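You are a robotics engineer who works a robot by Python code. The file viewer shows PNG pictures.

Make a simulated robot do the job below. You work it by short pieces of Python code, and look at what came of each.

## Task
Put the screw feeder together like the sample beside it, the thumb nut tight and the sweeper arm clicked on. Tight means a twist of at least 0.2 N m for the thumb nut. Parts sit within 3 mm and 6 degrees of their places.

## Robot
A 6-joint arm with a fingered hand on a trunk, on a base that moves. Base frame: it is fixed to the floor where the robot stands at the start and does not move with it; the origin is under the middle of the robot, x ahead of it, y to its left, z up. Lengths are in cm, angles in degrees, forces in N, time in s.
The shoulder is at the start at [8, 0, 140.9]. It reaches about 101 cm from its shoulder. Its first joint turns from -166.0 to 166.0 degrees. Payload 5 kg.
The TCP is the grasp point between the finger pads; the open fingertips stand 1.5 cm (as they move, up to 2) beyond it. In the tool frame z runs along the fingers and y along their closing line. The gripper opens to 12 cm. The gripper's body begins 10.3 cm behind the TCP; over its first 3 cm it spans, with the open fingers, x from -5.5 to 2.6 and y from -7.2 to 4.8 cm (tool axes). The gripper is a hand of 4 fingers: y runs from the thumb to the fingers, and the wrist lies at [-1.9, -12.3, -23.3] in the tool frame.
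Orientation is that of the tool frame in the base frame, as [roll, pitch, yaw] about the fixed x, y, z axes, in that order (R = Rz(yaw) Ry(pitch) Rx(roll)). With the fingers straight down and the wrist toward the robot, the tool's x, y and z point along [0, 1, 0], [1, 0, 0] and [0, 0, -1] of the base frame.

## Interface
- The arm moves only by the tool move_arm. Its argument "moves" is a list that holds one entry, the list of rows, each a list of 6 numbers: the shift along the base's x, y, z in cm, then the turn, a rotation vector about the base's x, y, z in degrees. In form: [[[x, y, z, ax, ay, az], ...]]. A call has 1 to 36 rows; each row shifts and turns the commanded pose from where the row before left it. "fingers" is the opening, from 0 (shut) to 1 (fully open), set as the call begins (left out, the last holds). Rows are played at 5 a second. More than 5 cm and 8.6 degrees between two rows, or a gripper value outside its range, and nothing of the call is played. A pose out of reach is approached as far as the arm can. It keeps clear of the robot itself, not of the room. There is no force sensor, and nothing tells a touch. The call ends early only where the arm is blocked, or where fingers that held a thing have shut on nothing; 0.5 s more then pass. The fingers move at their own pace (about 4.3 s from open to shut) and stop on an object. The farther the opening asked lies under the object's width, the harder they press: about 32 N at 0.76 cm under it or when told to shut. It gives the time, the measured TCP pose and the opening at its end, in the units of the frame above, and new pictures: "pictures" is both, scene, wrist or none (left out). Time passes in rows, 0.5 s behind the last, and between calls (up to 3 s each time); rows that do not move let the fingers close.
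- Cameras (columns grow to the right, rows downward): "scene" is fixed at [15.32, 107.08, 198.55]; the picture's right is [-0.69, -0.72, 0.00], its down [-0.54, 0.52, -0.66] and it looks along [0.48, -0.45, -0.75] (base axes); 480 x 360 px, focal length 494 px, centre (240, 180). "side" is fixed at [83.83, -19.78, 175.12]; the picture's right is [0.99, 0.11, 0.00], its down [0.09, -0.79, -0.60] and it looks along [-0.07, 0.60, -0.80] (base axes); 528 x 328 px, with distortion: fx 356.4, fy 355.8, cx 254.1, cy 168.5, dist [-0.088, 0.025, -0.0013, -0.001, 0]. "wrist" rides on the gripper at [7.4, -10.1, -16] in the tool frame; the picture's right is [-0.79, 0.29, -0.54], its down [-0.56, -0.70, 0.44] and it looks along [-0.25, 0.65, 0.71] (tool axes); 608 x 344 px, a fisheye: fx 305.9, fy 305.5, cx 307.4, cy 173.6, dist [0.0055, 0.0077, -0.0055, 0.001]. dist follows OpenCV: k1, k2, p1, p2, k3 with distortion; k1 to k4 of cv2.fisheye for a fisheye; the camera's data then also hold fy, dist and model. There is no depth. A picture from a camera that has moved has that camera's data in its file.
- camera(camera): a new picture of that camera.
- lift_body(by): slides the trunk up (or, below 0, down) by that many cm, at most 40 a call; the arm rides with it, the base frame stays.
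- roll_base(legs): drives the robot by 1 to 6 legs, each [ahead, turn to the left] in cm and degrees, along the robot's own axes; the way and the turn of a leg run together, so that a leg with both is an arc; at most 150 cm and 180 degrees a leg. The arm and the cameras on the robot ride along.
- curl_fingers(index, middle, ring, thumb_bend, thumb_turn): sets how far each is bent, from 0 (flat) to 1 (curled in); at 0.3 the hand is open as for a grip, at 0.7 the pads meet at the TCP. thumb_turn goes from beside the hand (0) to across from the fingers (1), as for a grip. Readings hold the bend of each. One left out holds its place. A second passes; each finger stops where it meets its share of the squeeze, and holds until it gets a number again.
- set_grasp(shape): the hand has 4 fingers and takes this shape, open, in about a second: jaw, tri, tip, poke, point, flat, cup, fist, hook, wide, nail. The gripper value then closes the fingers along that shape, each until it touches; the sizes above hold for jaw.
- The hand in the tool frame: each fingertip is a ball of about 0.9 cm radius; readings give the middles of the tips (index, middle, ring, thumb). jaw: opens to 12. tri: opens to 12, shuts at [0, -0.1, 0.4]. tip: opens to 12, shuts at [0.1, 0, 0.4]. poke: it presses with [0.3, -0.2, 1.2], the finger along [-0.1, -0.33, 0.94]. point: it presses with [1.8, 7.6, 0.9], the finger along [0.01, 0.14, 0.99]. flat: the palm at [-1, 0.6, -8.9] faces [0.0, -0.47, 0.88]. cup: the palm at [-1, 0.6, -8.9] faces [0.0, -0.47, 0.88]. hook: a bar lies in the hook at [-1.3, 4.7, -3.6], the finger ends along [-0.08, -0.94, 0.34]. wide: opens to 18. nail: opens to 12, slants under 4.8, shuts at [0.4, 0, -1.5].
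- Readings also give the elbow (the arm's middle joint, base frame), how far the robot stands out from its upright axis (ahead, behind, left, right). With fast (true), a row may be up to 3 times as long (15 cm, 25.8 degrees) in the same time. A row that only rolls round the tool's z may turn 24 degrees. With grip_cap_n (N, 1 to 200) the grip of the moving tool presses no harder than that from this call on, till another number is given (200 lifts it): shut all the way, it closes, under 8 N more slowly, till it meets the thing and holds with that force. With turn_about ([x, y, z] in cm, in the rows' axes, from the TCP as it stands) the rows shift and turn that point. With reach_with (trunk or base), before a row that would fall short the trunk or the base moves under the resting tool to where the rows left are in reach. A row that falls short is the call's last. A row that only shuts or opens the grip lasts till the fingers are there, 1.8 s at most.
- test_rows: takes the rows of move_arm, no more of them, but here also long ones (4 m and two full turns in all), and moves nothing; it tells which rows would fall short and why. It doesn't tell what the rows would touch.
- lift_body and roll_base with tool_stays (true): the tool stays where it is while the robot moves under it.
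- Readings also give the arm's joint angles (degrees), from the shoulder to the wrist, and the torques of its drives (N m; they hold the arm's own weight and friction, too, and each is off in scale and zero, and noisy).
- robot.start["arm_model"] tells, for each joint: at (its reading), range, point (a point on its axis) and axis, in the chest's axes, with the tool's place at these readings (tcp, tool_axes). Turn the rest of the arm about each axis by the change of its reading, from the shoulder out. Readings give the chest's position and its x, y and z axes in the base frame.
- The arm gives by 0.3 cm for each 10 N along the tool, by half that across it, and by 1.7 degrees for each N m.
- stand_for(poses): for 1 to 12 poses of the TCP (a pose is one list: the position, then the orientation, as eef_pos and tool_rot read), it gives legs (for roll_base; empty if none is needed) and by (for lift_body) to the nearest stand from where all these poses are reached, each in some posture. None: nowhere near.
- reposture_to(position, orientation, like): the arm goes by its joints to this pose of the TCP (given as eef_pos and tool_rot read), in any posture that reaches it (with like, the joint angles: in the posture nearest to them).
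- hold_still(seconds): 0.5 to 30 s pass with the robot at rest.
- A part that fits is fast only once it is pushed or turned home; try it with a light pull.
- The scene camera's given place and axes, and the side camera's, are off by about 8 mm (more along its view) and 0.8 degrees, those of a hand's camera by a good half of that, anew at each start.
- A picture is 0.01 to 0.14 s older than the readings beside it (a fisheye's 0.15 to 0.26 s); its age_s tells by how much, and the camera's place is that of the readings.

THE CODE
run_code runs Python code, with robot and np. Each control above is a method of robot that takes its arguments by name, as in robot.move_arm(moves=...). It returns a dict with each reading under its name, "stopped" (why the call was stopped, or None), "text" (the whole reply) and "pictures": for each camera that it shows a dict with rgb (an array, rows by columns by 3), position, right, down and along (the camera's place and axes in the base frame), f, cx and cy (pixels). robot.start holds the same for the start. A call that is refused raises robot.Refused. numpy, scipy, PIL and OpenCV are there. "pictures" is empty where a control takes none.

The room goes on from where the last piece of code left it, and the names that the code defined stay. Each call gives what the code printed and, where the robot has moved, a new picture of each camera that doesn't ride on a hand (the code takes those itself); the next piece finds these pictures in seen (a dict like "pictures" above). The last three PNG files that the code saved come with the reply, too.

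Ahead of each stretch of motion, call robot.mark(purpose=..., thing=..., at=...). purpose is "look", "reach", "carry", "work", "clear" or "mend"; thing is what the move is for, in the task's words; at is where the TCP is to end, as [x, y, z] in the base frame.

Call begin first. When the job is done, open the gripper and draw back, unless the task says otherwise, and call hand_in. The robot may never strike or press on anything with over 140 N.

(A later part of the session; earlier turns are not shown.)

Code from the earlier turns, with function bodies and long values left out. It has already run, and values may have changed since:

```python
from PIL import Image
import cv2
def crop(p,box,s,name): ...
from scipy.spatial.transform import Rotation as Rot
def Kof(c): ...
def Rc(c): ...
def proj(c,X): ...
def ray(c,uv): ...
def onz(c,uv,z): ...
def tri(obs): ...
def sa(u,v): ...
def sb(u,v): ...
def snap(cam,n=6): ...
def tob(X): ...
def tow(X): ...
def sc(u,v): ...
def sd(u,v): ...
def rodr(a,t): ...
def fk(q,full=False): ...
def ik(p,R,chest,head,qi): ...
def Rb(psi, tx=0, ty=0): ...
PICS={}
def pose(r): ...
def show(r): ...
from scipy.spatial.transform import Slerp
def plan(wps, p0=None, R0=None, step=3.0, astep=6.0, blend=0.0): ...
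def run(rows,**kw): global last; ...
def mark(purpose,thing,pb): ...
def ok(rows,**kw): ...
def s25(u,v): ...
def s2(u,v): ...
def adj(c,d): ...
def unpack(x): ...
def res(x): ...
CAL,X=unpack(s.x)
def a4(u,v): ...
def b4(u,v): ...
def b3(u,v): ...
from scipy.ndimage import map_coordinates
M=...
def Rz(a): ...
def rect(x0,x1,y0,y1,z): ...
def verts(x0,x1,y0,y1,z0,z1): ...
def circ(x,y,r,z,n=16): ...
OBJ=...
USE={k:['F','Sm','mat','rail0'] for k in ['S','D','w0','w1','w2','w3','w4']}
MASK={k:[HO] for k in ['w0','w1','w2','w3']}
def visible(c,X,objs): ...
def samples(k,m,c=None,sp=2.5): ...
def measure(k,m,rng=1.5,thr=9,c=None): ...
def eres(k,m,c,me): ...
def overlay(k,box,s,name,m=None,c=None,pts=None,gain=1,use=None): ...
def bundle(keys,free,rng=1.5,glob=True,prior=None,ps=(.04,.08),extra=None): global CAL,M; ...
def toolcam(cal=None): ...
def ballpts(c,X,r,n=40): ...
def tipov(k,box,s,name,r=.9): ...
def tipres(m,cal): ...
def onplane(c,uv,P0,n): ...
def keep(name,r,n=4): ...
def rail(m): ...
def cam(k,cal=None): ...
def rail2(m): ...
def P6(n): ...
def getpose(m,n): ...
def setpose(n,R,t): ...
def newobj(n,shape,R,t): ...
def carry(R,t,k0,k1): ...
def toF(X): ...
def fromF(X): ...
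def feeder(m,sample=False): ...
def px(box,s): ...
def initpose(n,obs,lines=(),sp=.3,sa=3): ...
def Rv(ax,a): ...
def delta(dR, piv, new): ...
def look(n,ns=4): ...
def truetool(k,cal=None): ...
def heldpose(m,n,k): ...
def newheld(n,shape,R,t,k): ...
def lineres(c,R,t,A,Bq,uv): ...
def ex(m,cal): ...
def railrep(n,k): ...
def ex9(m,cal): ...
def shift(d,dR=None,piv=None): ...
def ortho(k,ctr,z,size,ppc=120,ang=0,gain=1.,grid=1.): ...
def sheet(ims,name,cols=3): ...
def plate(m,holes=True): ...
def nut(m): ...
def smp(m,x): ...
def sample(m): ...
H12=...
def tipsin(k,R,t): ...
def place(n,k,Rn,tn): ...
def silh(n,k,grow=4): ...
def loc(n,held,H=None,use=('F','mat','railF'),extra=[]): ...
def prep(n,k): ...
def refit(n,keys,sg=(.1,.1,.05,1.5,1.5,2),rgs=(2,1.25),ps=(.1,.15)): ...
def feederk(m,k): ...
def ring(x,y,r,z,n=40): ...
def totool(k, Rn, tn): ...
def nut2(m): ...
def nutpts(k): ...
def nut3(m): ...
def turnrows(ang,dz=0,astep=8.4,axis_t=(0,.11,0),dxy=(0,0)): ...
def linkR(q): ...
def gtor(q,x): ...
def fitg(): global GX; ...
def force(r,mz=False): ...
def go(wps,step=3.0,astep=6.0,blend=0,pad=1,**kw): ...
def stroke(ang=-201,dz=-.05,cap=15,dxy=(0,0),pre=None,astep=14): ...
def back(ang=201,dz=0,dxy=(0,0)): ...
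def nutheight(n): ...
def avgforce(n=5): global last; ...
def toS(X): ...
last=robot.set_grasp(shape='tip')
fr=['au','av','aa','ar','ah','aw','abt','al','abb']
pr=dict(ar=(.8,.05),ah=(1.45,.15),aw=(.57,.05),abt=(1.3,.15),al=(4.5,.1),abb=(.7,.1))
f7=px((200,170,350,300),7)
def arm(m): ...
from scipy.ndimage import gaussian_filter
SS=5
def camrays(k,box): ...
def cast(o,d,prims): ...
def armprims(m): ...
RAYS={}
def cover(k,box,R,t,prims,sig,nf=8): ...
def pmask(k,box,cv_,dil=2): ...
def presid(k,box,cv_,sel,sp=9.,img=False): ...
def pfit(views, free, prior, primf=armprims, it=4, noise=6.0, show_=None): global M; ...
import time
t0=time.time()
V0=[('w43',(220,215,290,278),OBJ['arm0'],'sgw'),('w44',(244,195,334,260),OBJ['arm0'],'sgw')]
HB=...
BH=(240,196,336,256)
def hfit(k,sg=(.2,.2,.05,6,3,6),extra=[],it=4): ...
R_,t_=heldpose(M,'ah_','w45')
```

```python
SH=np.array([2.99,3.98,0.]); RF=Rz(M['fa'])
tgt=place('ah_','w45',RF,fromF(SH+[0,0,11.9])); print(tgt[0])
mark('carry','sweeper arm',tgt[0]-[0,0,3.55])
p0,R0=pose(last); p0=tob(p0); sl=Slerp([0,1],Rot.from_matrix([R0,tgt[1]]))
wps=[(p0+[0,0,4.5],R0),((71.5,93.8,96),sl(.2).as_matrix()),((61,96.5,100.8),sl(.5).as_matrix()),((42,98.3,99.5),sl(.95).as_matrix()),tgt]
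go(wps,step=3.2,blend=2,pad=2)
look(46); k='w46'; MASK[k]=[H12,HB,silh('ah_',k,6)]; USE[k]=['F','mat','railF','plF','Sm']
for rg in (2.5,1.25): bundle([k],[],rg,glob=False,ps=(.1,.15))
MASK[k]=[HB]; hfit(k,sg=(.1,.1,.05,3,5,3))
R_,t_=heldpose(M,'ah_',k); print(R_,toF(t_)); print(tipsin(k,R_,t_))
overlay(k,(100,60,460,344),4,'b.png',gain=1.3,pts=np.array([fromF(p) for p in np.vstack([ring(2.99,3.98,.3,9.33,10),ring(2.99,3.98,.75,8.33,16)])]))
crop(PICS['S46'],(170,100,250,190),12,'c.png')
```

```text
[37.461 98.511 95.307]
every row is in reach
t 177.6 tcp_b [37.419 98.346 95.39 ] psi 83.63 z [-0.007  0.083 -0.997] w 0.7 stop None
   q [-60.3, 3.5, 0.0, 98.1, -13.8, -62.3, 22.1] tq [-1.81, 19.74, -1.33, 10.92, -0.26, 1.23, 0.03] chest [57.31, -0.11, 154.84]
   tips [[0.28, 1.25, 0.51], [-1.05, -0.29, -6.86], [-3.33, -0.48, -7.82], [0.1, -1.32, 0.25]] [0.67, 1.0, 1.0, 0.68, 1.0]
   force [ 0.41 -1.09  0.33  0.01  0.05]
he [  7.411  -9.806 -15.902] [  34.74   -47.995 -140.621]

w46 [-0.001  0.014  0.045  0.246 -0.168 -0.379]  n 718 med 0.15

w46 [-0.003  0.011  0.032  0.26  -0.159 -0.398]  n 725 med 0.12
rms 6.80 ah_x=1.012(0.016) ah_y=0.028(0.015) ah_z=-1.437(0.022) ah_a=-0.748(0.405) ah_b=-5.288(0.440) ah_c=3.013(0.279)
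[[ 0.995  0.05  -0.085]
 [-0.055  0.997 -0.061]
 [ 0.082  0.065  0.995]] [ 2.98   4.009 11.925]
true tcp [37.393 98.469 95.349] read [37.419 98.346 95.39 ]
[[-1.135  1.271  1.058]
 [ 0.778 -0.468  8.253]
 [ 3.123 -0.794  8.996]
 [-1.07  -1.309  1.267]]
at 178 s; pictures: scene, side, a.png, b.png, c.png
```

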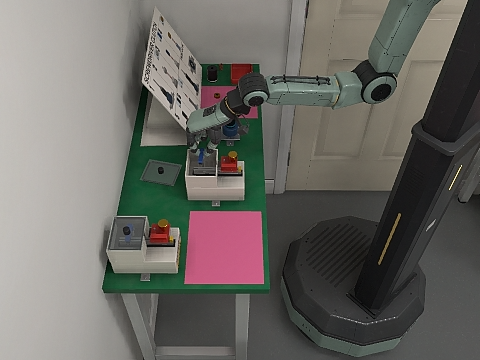

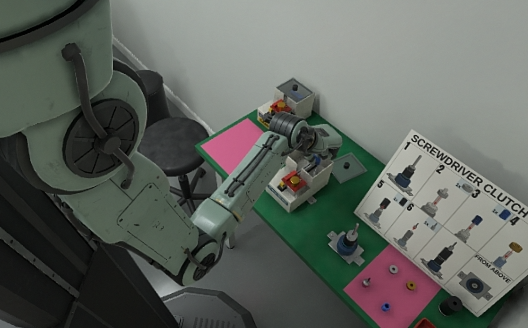

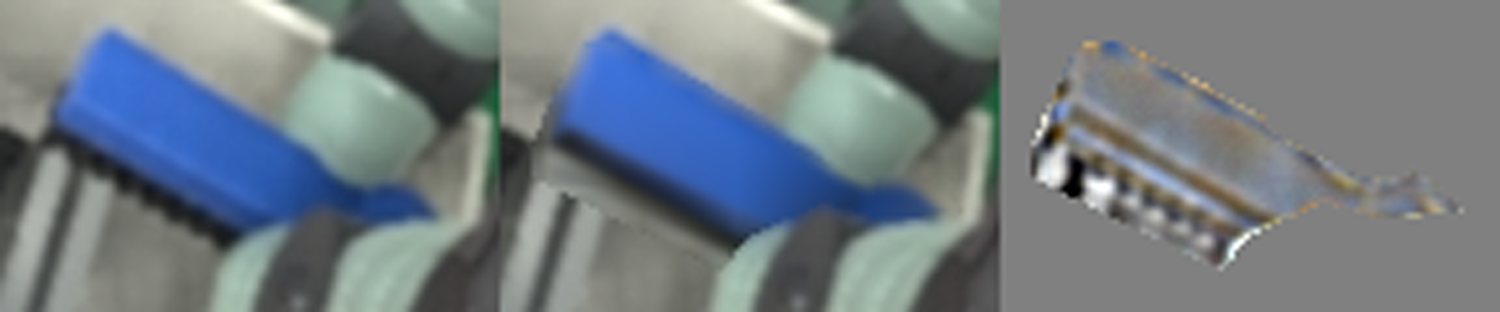

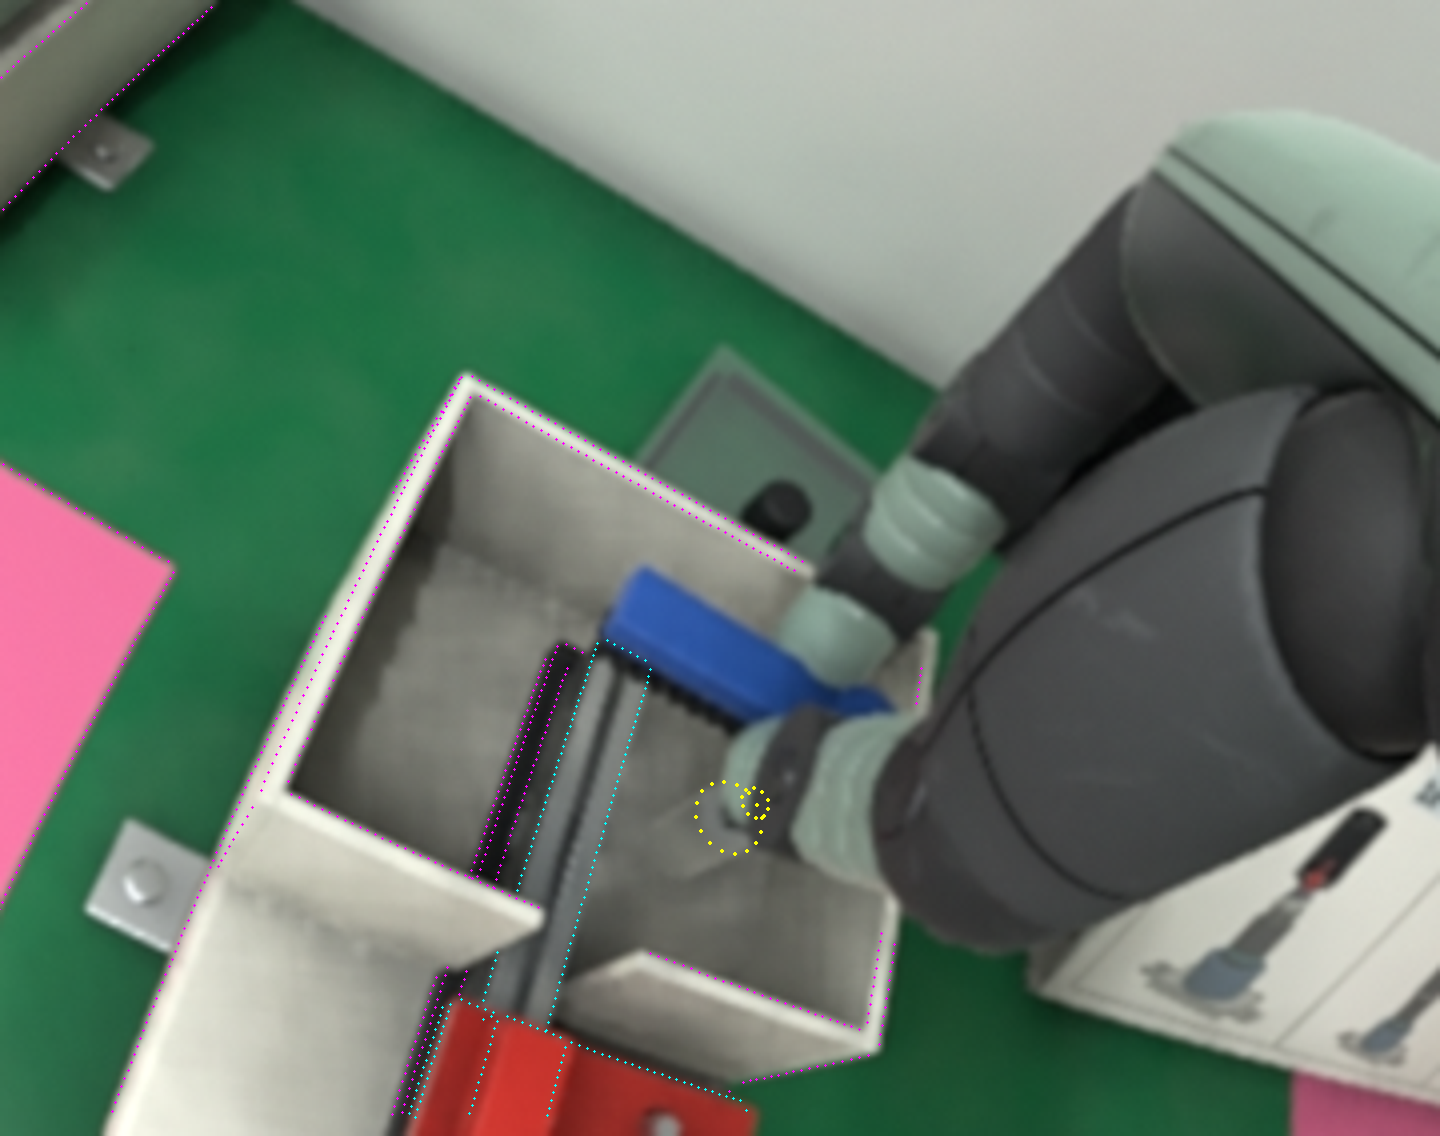

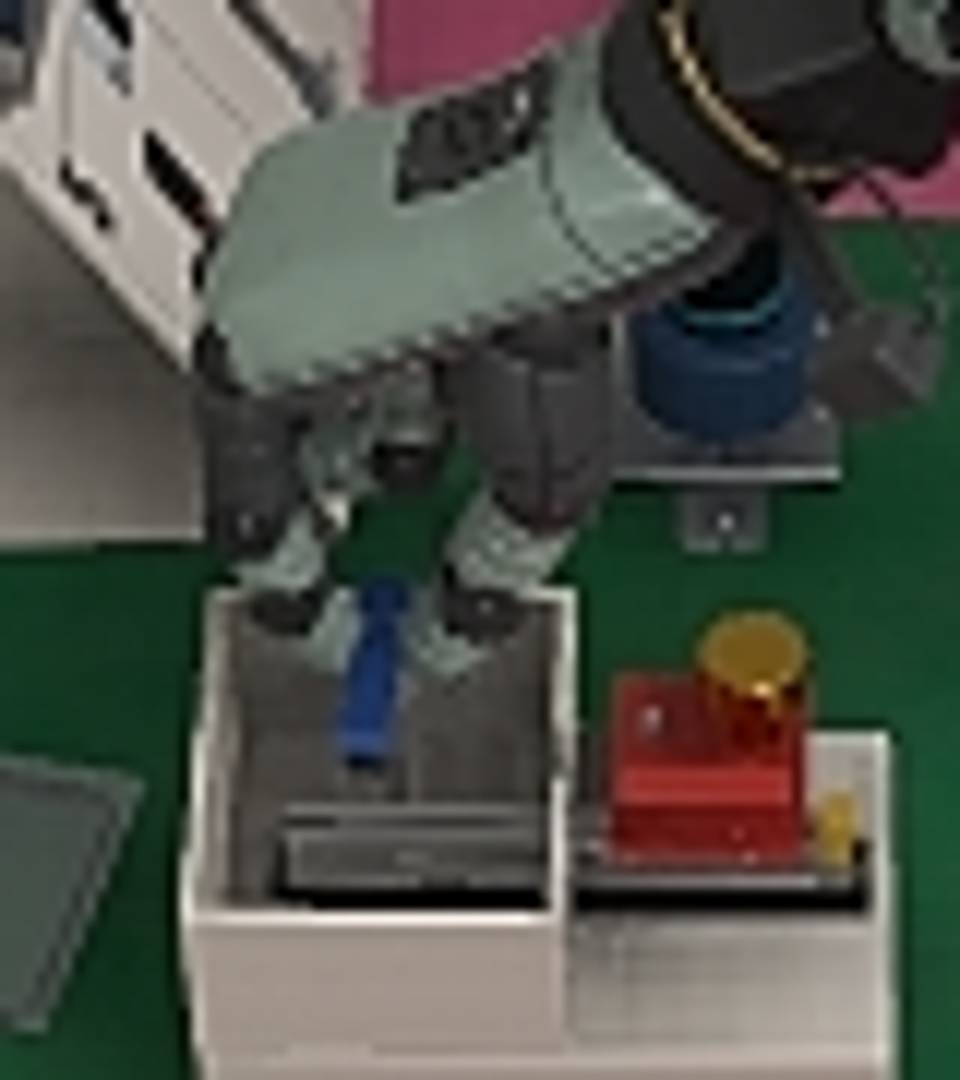

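```python
BG={}
def presid(k,box,cv_,sel,sp=9.,img=False):
    I=PICS[k]['f32'][box[1]:box[3],box[0]:box[2]]; yy,xx=np.nonzero(sel); C=cv_[sel]
    def basis(sp):
        gx=np.arange(0,I.shape[1]+sp,sp); gy=np.arange(0,I.shape[0]+sp,sp)
        return (np.maximum(0,1-np.abs(xx[:,None]-gx)/sp)[:,:,None]*np.maximum(0,1-np.abs(yy[:,None]-gy)/sp)[:,None,:]).reshape(len(xx),-1)
    b0=basis(sp); b1=basis(2.5*sp); A=[C*10]+[C[:,:1]*b0]+([C[:,i:i+1]*b1*.5 for i in range(1,C.shape[1])] if k[0]=='w' else [])
    if k in BG: A.append(C[:,:1]*PICS[BG[k]]['f32'][box[1]:box[3],box[0]:box[2]][sel]/20)
    A=np.hstack(A); A=A[:,np.abs(A).max(0)>1e-3]
    x=np.linalg.solve(A.T@A+.05*np.eye(A.shape[1]),A.T@I[sel]); P_=A@x
    if img: o=I.copy(); o[sel]=P_; return I,o
    e=P_-I[sel]; return (e-LUM*e.mean(1,keepdims=True)).ravel()
LUM=.5
M.update(ah_x=.95,ah_y=-.03,ah_z=-1.44,ah_a=-4.6,ah_b=-1,ah_c=0.)
for k in('S46','D46'): print(proj(cam(k),heldpose(M,'ah_','w46')[1]))
hfit('w46',sg=(.1,.1,.05,3,5,4),it=6)
k='w46'; R_,t_=heldpose(M,'ah_',k); print(R_,toF(t_)); print(tipsin(k,R_,t_))
overlay('S46',(185,138,220,172),28,'b.png',use=['ah_','F'],gain=1.3)
overlay('D46',(290,140,335,185),22,'c.png',use=['ah_','F'],gain=1.3)
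```

```text
[[201.685 152.382]]
[[317.174 162.454]]
rms 2.24 ah_x=0.794(0.013) ah_y=-0.123(0.014) ah_z=-1.435(0.022) ah_a=-3.797(0.522) ah_b=-0.566(0.375) ah_c=0.517(0.287)
[[ 0.996  0.092  0.002]
 [-0.092  0.996 -0.016]
 [-0.004  0.016  1.   ]] [ 2.747  3.882 11.918]
true tcp [37.393 98.469 95.349] read [37.419 98.346 95.39 ]
[[-1.052  1.318  1.025]
 [ 0.331 -0.719  8.263]
 [ 2.618 -0.993  9.186]
 [-0.894 -1.265  1.112]]
at 178 s; pictures: a.png, b.png, c.png
```

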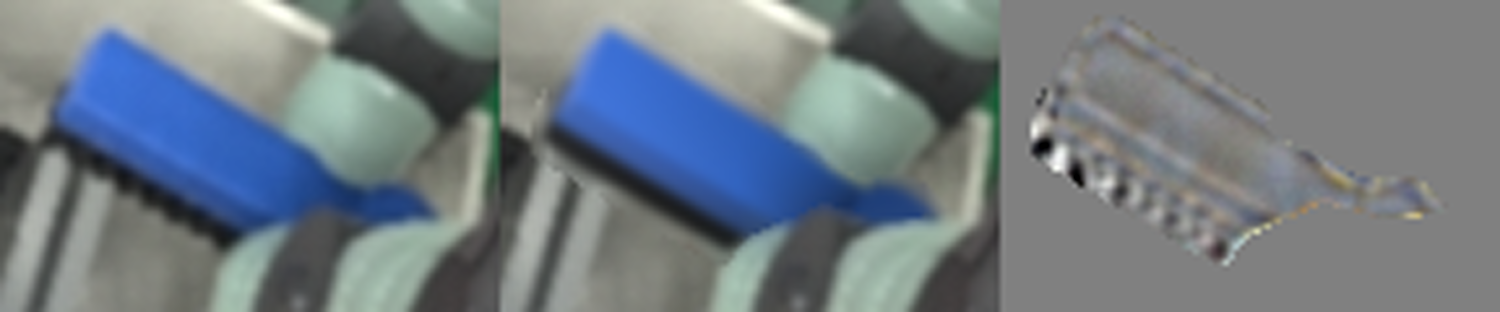

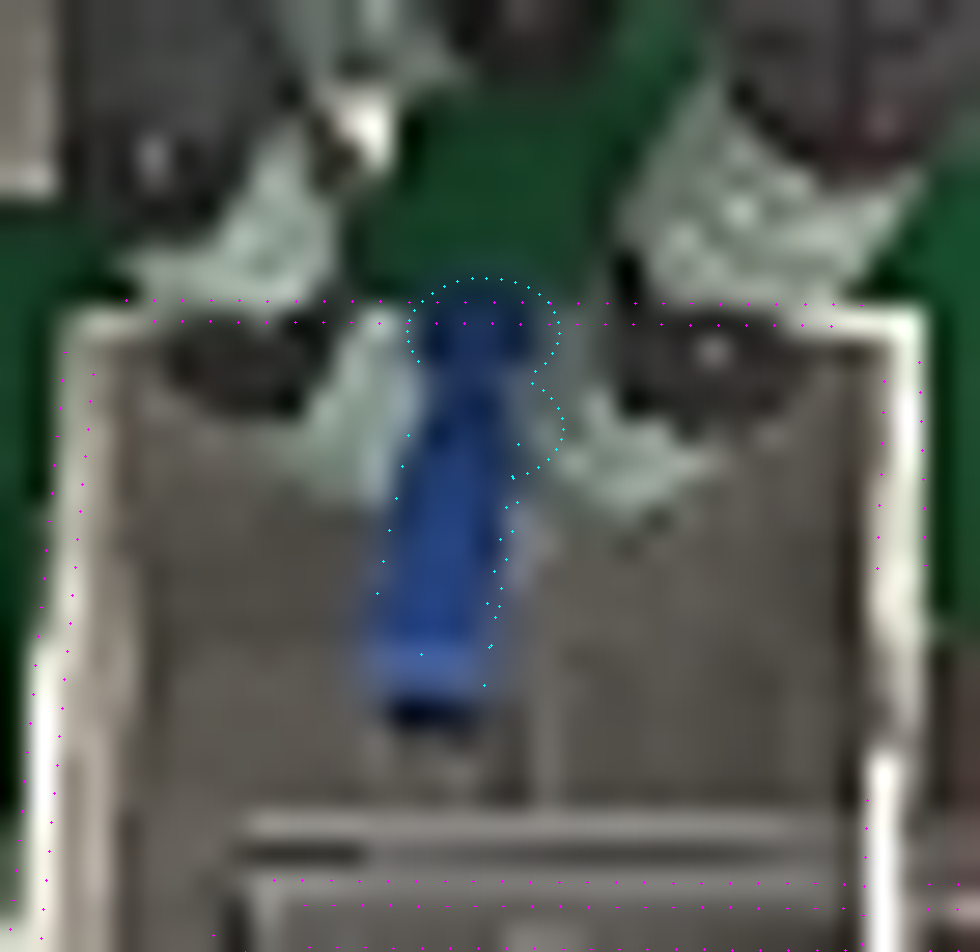

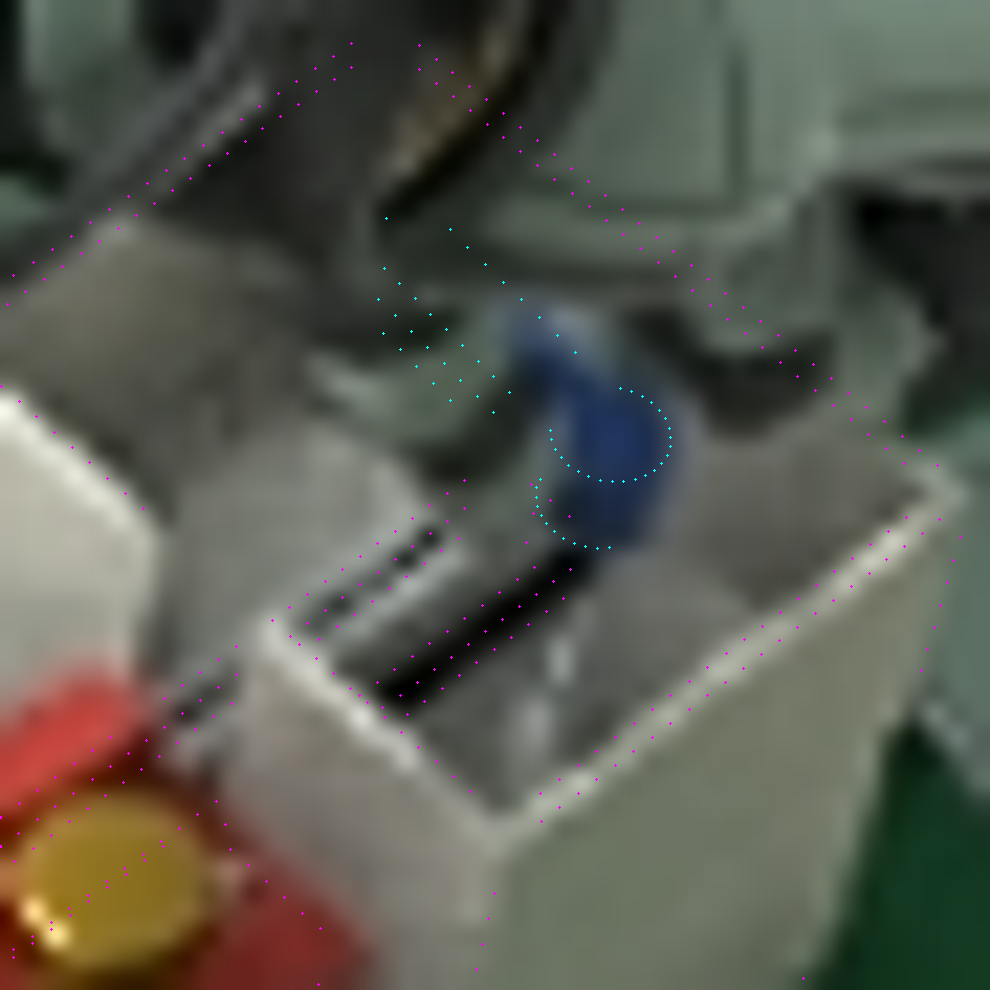

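```python
k='w46'
for use,ps in ((['F','mat','railF','plF','Sm'],(.3,.5)),(['F'],(.3,.5)),(['F'],(.1,.15)),(['F','mat','Sm'],(.2,.3))):
    MASK[k]=[H12,HB,silh('ah_',k,6)]; USE[k]=use
    bundle([k],[],1.25,glob=False,ps=ps); print('   hub',toF(heldpose(M,'ah_',k)[1]))
MASK[k]=[HB]
# local pixel offsets of the fixed cameras at the hopper
for kk in ('S43','D43','S45','D45'):
    USE[kk]=['F']; me=measure(kk,M,1.5); I,T,uv,nr,w=me['F']; R,t,E,Bx=OBJ['F'](M,kk); X=E[I,0]+(E[I,1]-E[I,0])*T[:,None]
    e=((uv-proj(cam(kk),X@R.T+t))*nr).sum(1)
    for nm,g in (('all',X[:,2]>-1),('rim',X[:,2]>10.5)): print(kk,nm,g.sum(),np.linalg.lstsq(nr[g]*w[g,None],e[g]*w[g],rcond=None)[0])
pts=np.array([fromF(p) for p in np.vstack([ring(2.99,3.98,.3,9.33,10),ring(2.99,3.98,.75,8.33,16)])])
overlay('S43',(183,145,223,182),25,'b.png',use=['F'],gain=1.5,pts=pts)
overlay('D43',(283,138,338,185),20,'c.png',use=['F'],gain=1.5,pts=pts)
```

```text
w46 [-0.006  0.024  0.036  0.296 -0.159 -0.407]  n 725 med 0.11
   hub [ 2.747  3.887 11.911]

w46 [-0.022 -0.049  0.036  0.105 -0.109 -0.46 ]  n 383 med 0.12
   hub [ 2.746  3.879 11.93 ]

w46 [-0.027 -0.036  0.035  0.114 -0.068 -0.37 ]  n 378 med 0.16
   hub [ 2.752  3.873 11.925]

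w46 [ 0.004  0.015  0.019  0.27  -0.151 -0.397]  n 643 med 0.12
   hub [ 2.752  3.876 11.931]
S43 all 198 [-0.231  0.003]
S43 rim 65 [-0.493 -0.321]
D43 all 178 [ 0.328 -0.106]
D43 rim 70 [ 0.32  -0.306]
S45 all 196 [-0.231 -0.006]
S45 rim 65 [-0.492 -0.321]
D45 all 179 [ 0.315 -0.094]
D45 rim 70 [ 0.355 -0.277]
at 178 s; pictures: b.png, c.png
```

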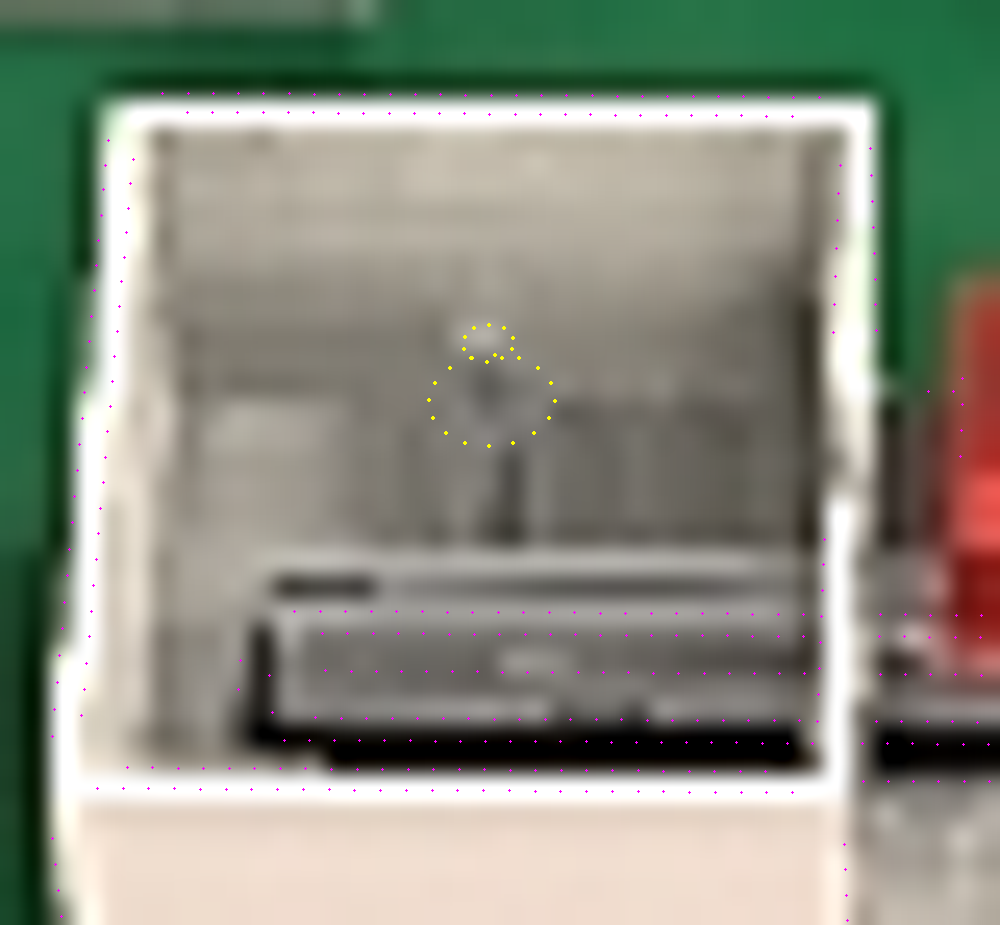

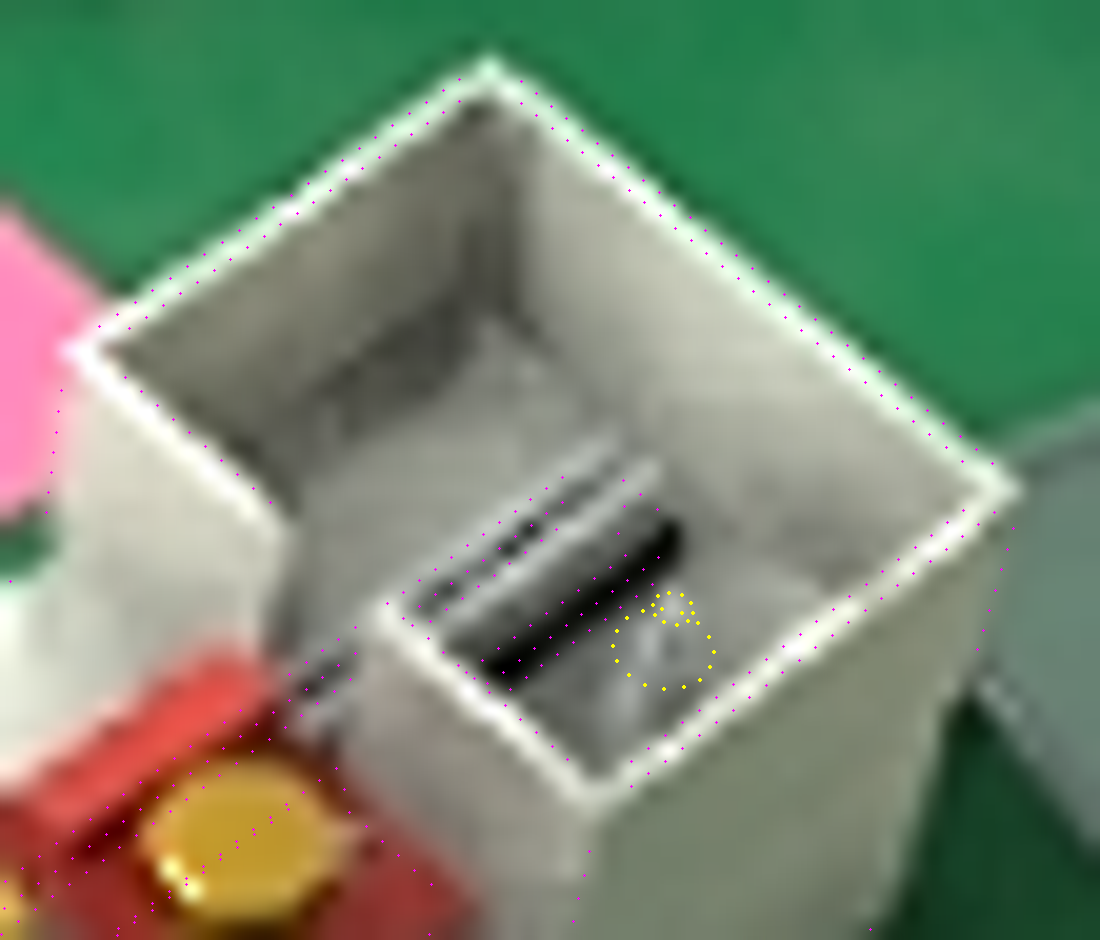

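```python
def locA(n,sg=(.1,.1,.04,2,3,3),use=('F','mat','railF','Sm')):
    look(n); k='w%s'%n; MASK[k]=[H12,HB,silh('ah_',k,6)]; USE[k]=list(use)
    for rg in (2.5,1.25): bundle([k],[],rg,glob=False,ps=(.15,.3))
    MASK[k]=[HB]; hfit(k,sg=sg,it=5)
    R_,t_=heldpose(M,'ah_',k); print('rot',np.degrees(Rot.from_matrix(R_).as_rotvec()),'hub',toF(t_)); print(tipsin(k,R_,t_)[[0,3]])
    overlay(k,(170,130,400,344),5,'b.png',gain=1.3,pts=pts,use=['F','ah_'])
    overlay('S%s'%n,(180,135,225,180),22,'c.png',use=['ah_'],gain=1.3,pts=pts)
tgt=place('ah_','w46',RF,fromF(SH+[0,0,9.55])); print(tgt[0])
go([tgt],step=.9,astep=2,pad=2)
locA(47)
```

```text
[37.658 98.405 93.007]
every row is in reach
t 179.1 tcp_b [37.685 98.502 93.12 ] psi 88.95 z [-0.013  0.063 -0.998] w 0.69 stop None
   q [-58.0, 3.7, 0.0, 94.6, -8.5, -58.4, 14.1] tq [-2.44, 19.05, -1.04, 11.03, -0.11, 1.46, 0.12] chest [57.3, -0.09, 154.84]
   tips [[0.28, 1.25, 0.51], [-1.05, -0.29, -6.86], [-3.33, -0.48, -7.82], [0.02, -1.33, 0.26]] [0.67, 1.0, 1.0, 0.68, 1.0]
   force [-0.06 -0.18 -0.08 -0.06  0.05]
he [  7.396  -9.986 -15.957] [  34.943  -48.062 -140.546]

w47 [-0.159  0.022  0.062  0.04   0.069 -0.235]  n 671 med 0.13

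w47 [-0.158  0.021  0.066  0.038  0.056 -0.244]  n 656 med 0.13
rms 1.52 ah_x=0.846(0.020) ah_y=-0.087(0.019) ah_z=-1.444(0.023) ah_a=-3.504(0.533) ah_b=-1.339(0.566) ah_c=1.663(0.404)
rot [ 0.098 -0.763  0.82 ] hub [3.054 4.    9.556]
true tcp [37.638 98.514 92.992] read [37.685 98.502 93.12 ]
[[-1.064  1.309  1.04 ]
 [-0.878 -1.288  1.126]]
at 179 s; pictures: scene, side, a.png, b.png, c.png
```

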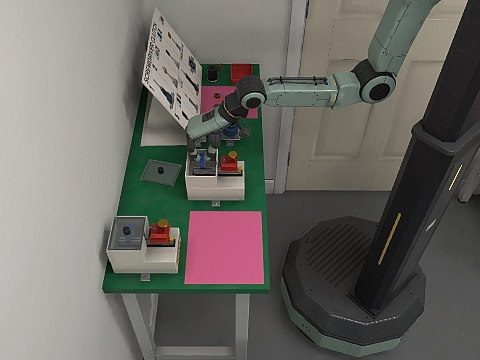

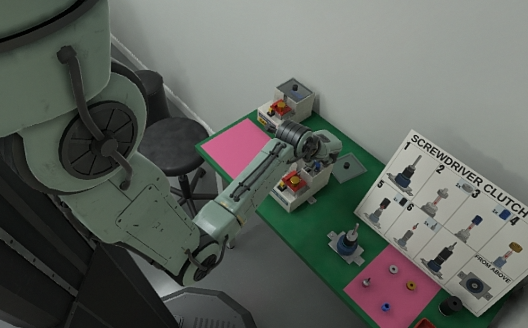

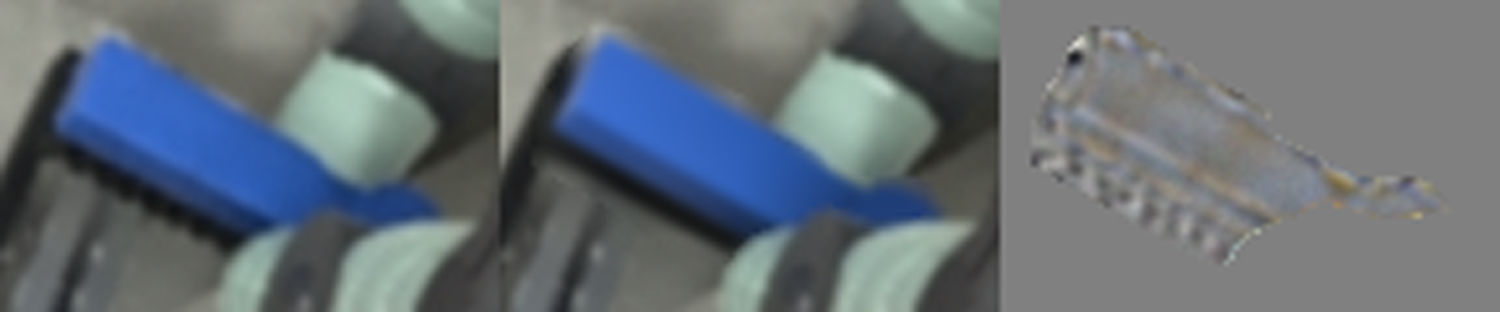

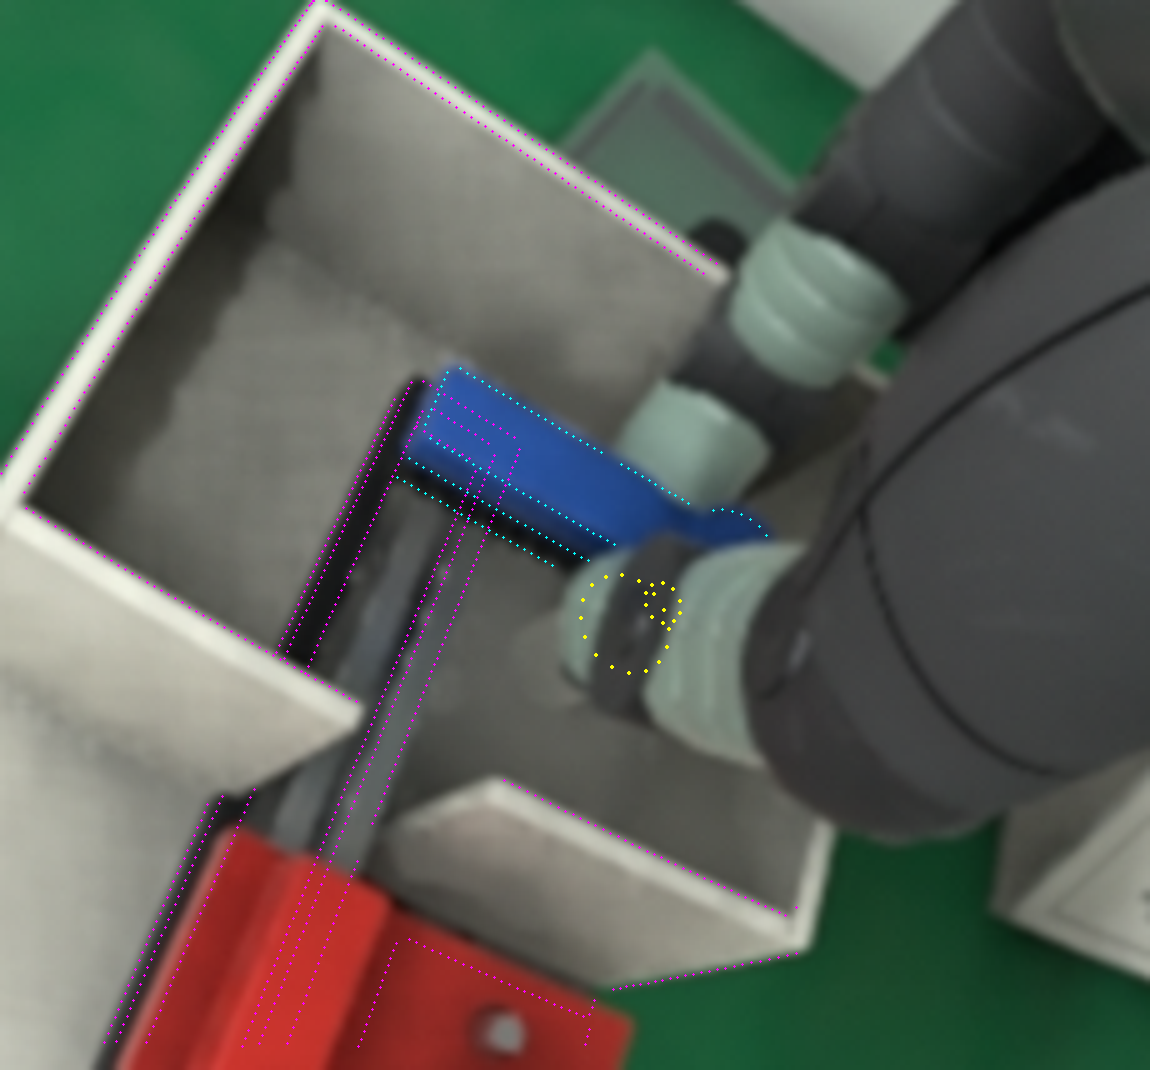

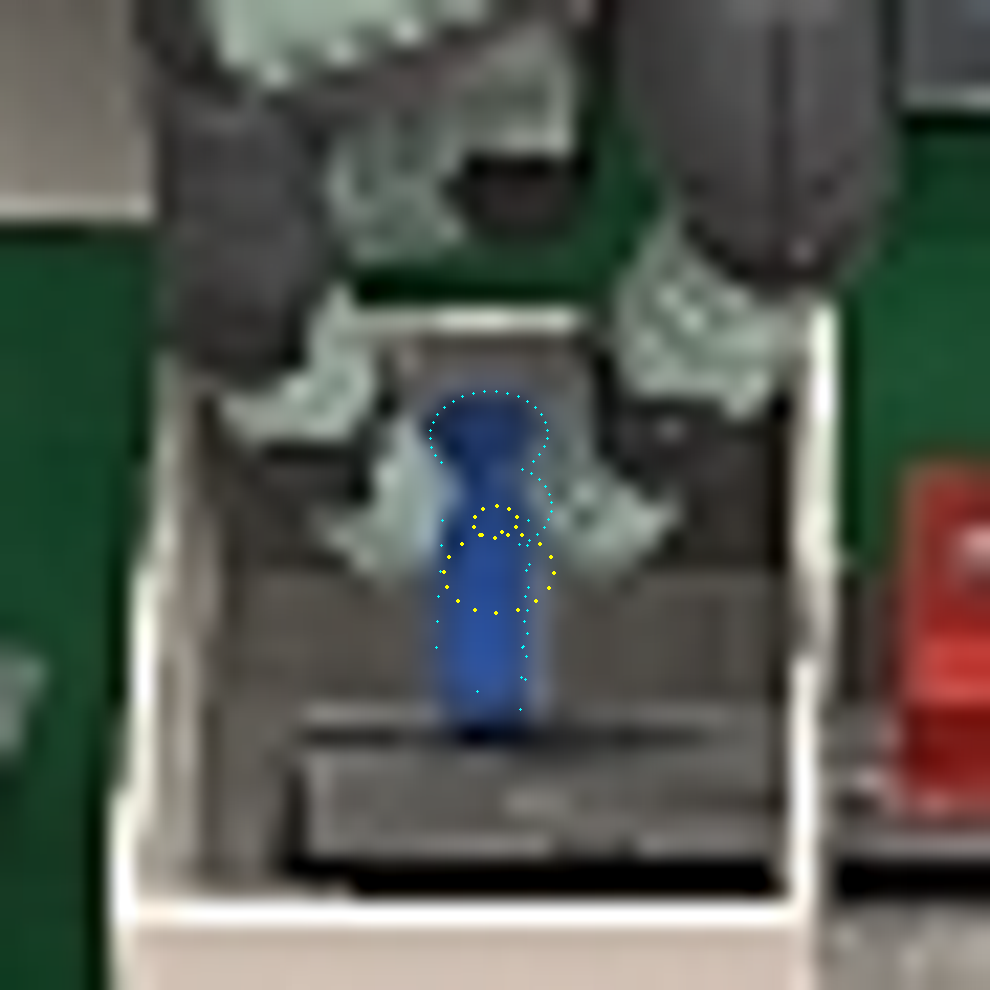

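```python
tgt=shift([-.05,-.01,-.8],Rv([0,.4,-.5]) ,fromF(SH+[0,0,9.5])); print(tgt[0])
go([tgt],step=.3,astep=1,pad=2)
locA(48)
```

```text
Traceback (most recent call last):
  File "code92", line 1, in <module>
    tgt=shift([-.05,-.01,-.8],Rv([0,.4,-.5]) ,fromF(SH+[0,0,9.5])); print(tgt[0])
                              ~~^^^^^^^^^^^^
TypeError: Rv() missing 1 required positional argument: 'a'
at 179 s; pictures: none, as the robot has not moved
```

```python
RV=lambda v: Rot.from_rotvec(np.radians(v)).as_matrix()
tgt=shift([-.05,-.01,-.8],RV([0,.4,-.5]) ,fromF(SH+[0,0,9.5])); print(tgt[0])
go([tgt],step=.3,astep=1,pad=2)
locA(48)
```

```text
[37.647 98.498 92.325]
every row is in reach
t 180.6 tcp_b [37.642 98.461 92.1  ] psi 88.42 z [-0.021  0.062 -0.998] w 0.69 stop None
   q [-58.0, 3.6, 0.0, 93.1, -8.6, -57.0, 15.1] tq [-2.46, 19.99, -1.06, 11.04, -0.09, 1.44, 0.06] chest [57.3, -0.1, 154.84]
   tips [[0.28, 1.25, 0.51], [-1.05, -0.29, -6.86], [-3.33, -0.48, -7.82], [0.16, -1.29, 0.32]] [0.67, 1.0, 1.0, 0.68, 1.0]
   force [ 0.01 -0.4   0.41  0.02  0.05]
he [  7.437  -9.984 -16.065] [  34.894  -48.183 -140.512]

w48 [-0.102 -0.055 -0.004  0.017  0.181 -0.101]  n 632 med 0.15

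w48 [-0.105 -0.053 -0.004  0.028  0.187 -0.101]  n 627 med 0.13
rms 1.55 ah_x=0.791(0.018) ah_y=-0.101(0.020) ah_z=-1.424(0.023) ah_a=-3.599(0.472) ah_b=-0.180(0.467) ah_c=2.540(0.334)
rot [0.071 0.917 1.045] hub [2.943 3.963 8.71 ]
true tcp [37.595 98.499 92.132] read [37.642 98.461 92.1  ]
[[-1.01   1.337  1.   ]
 [-1.003 -1.213  1.03 ]]
at 181 s; pictures: scene, side, a.png, b.png, c.png
```

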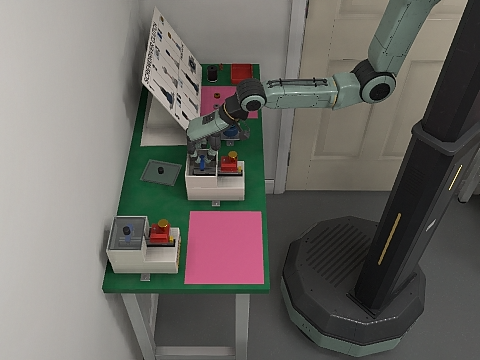

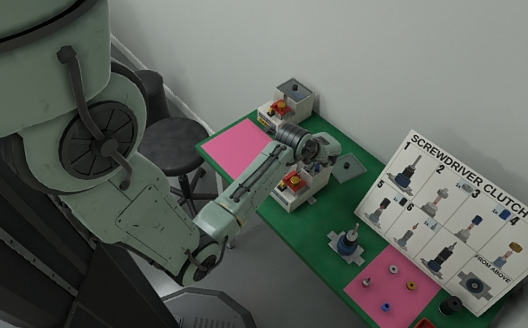

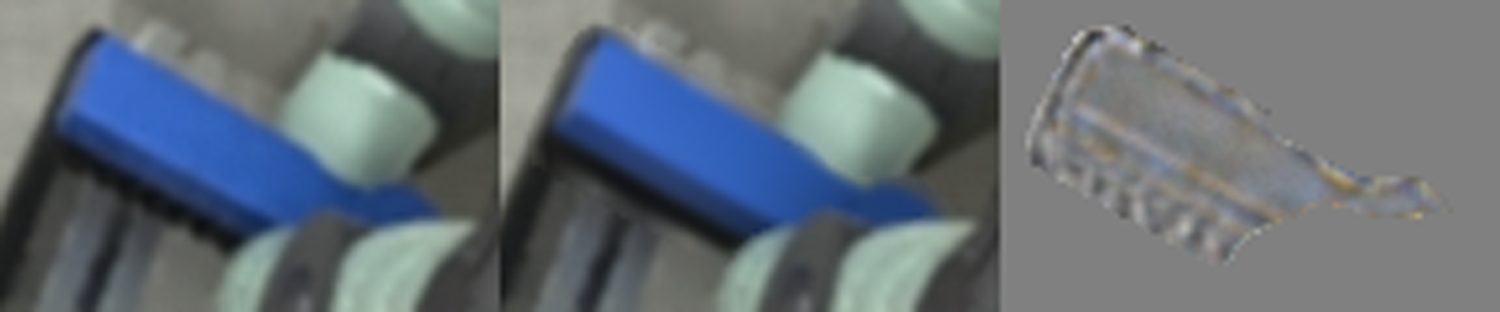

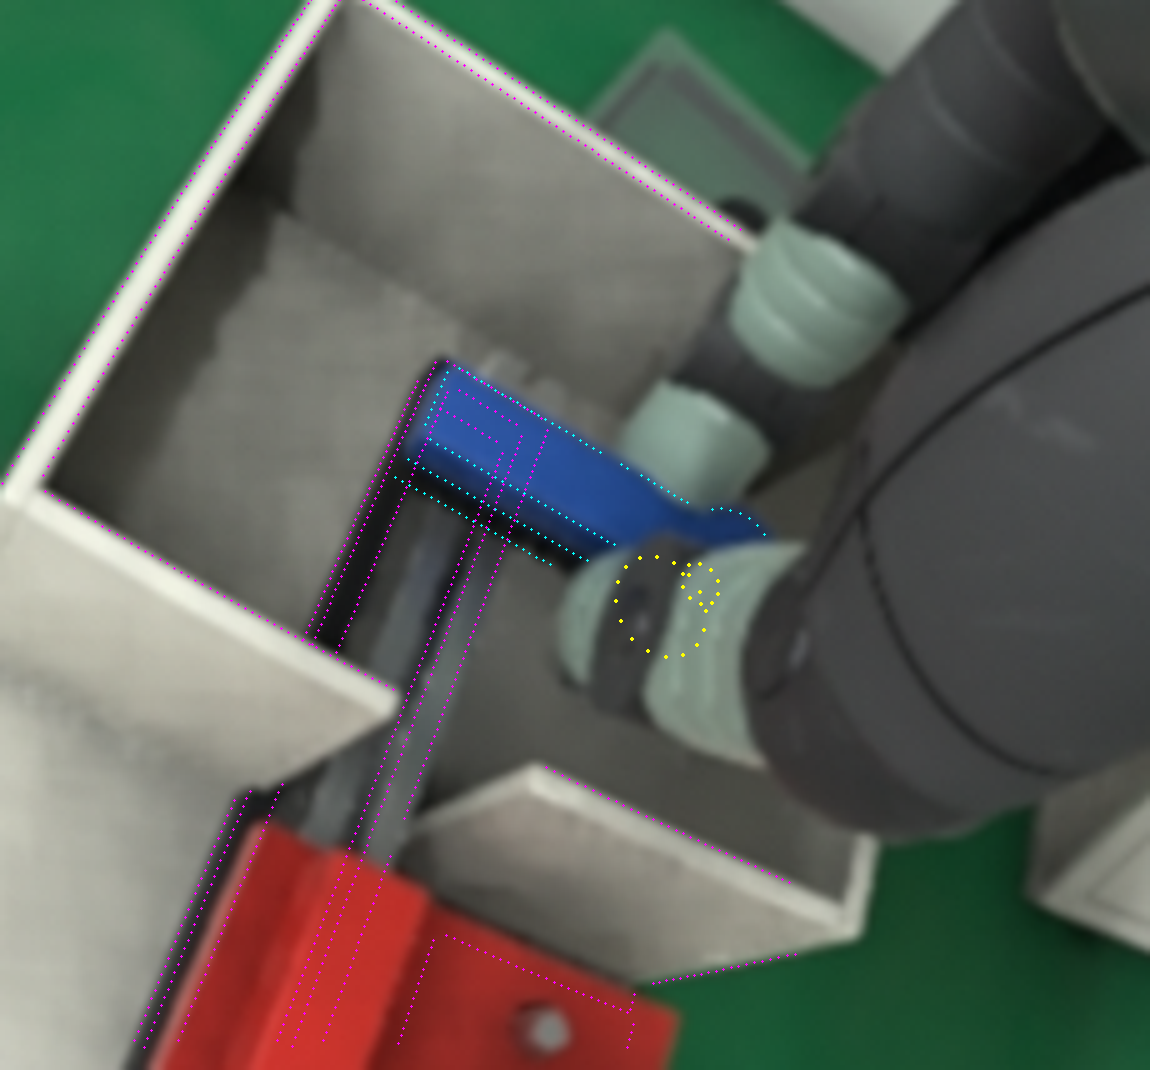

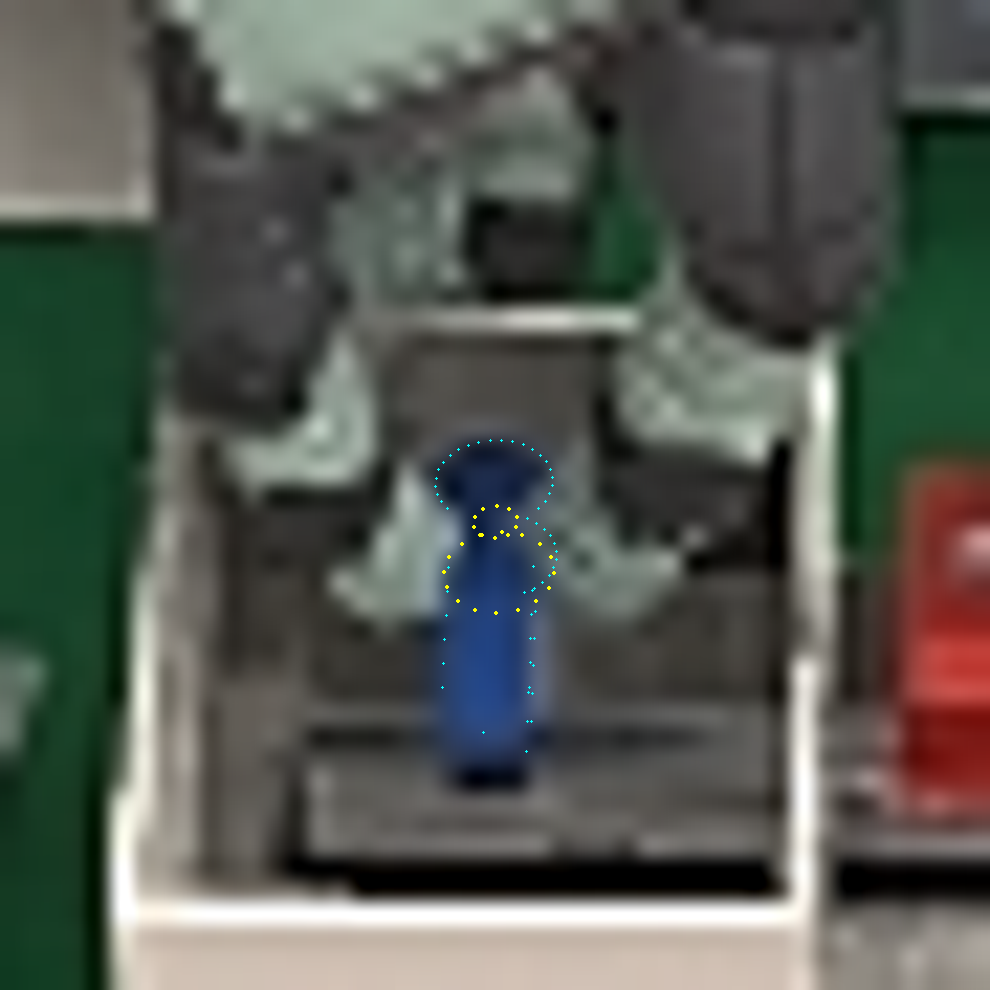

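```python
tgt=shift([.02,.0,-.75]); mark('work','sweeper arm',tgt[0])
go([tgt],step=.25,astep=1,pad=2,fingers=0,grip_cap_n=20)
locA(49,sg=(.1,.1,.15,3,5,3))
```

```text
every row is in reach
t 182.5 tcp_b [37.738 98.359 91.85 ] psi 88.42 z [-0.021  0.063 -0.998] w 0.61 stop None
   q [-58.0, 3.6, 0.0, 92.4, -8.7, -56.4, 15.2] tq [-3.49, 17.38, -1.32, 7.56, 0.32, 1.45, 0.14] chest [57.17, -0.34, 154.86]
   tips [[0.67, 1.09, 0.52], [-1.05, -0.29, -6.86], [-3.33, -0.48, -7.82], [0.16, -1.29, 0.32]] [0.68, 1.0, 1.0, 0.68, 1.0]
   force [-2.66  5.12 -9.94  0.01  0.05]
he [  7.405  -9.98  -15.924] [  35.013  -48.087 -140.477]

w49 [-0.118 -0.082  0.034 -0.036  0.18  -0.103]  n 639 med 0.14

w49 [-0.121 -0.08   0.035 -0.027  0.187 -0.102]  n 617 med 0.13
rms 3.17 ah_x=0.801(0.023) ah_y=-0.073(0.025) ah_z=-1.708(0.039) ah_a=-6.683(0.598) ah_b=0.587(0.586) ah_c=4.269(0.463)
rot [-2.913  1.793  2.751] hub [3.052 3.934 8.117]
true tcp [37.698 98.422 91.821] read [37.738 98.359 91.85 ]
[[-1.405  1.125  1.3  ]
 [-1.073 -1.294  1.227]]
at 183 s; pictures: scene, side, a.png, b.png, c.png
```

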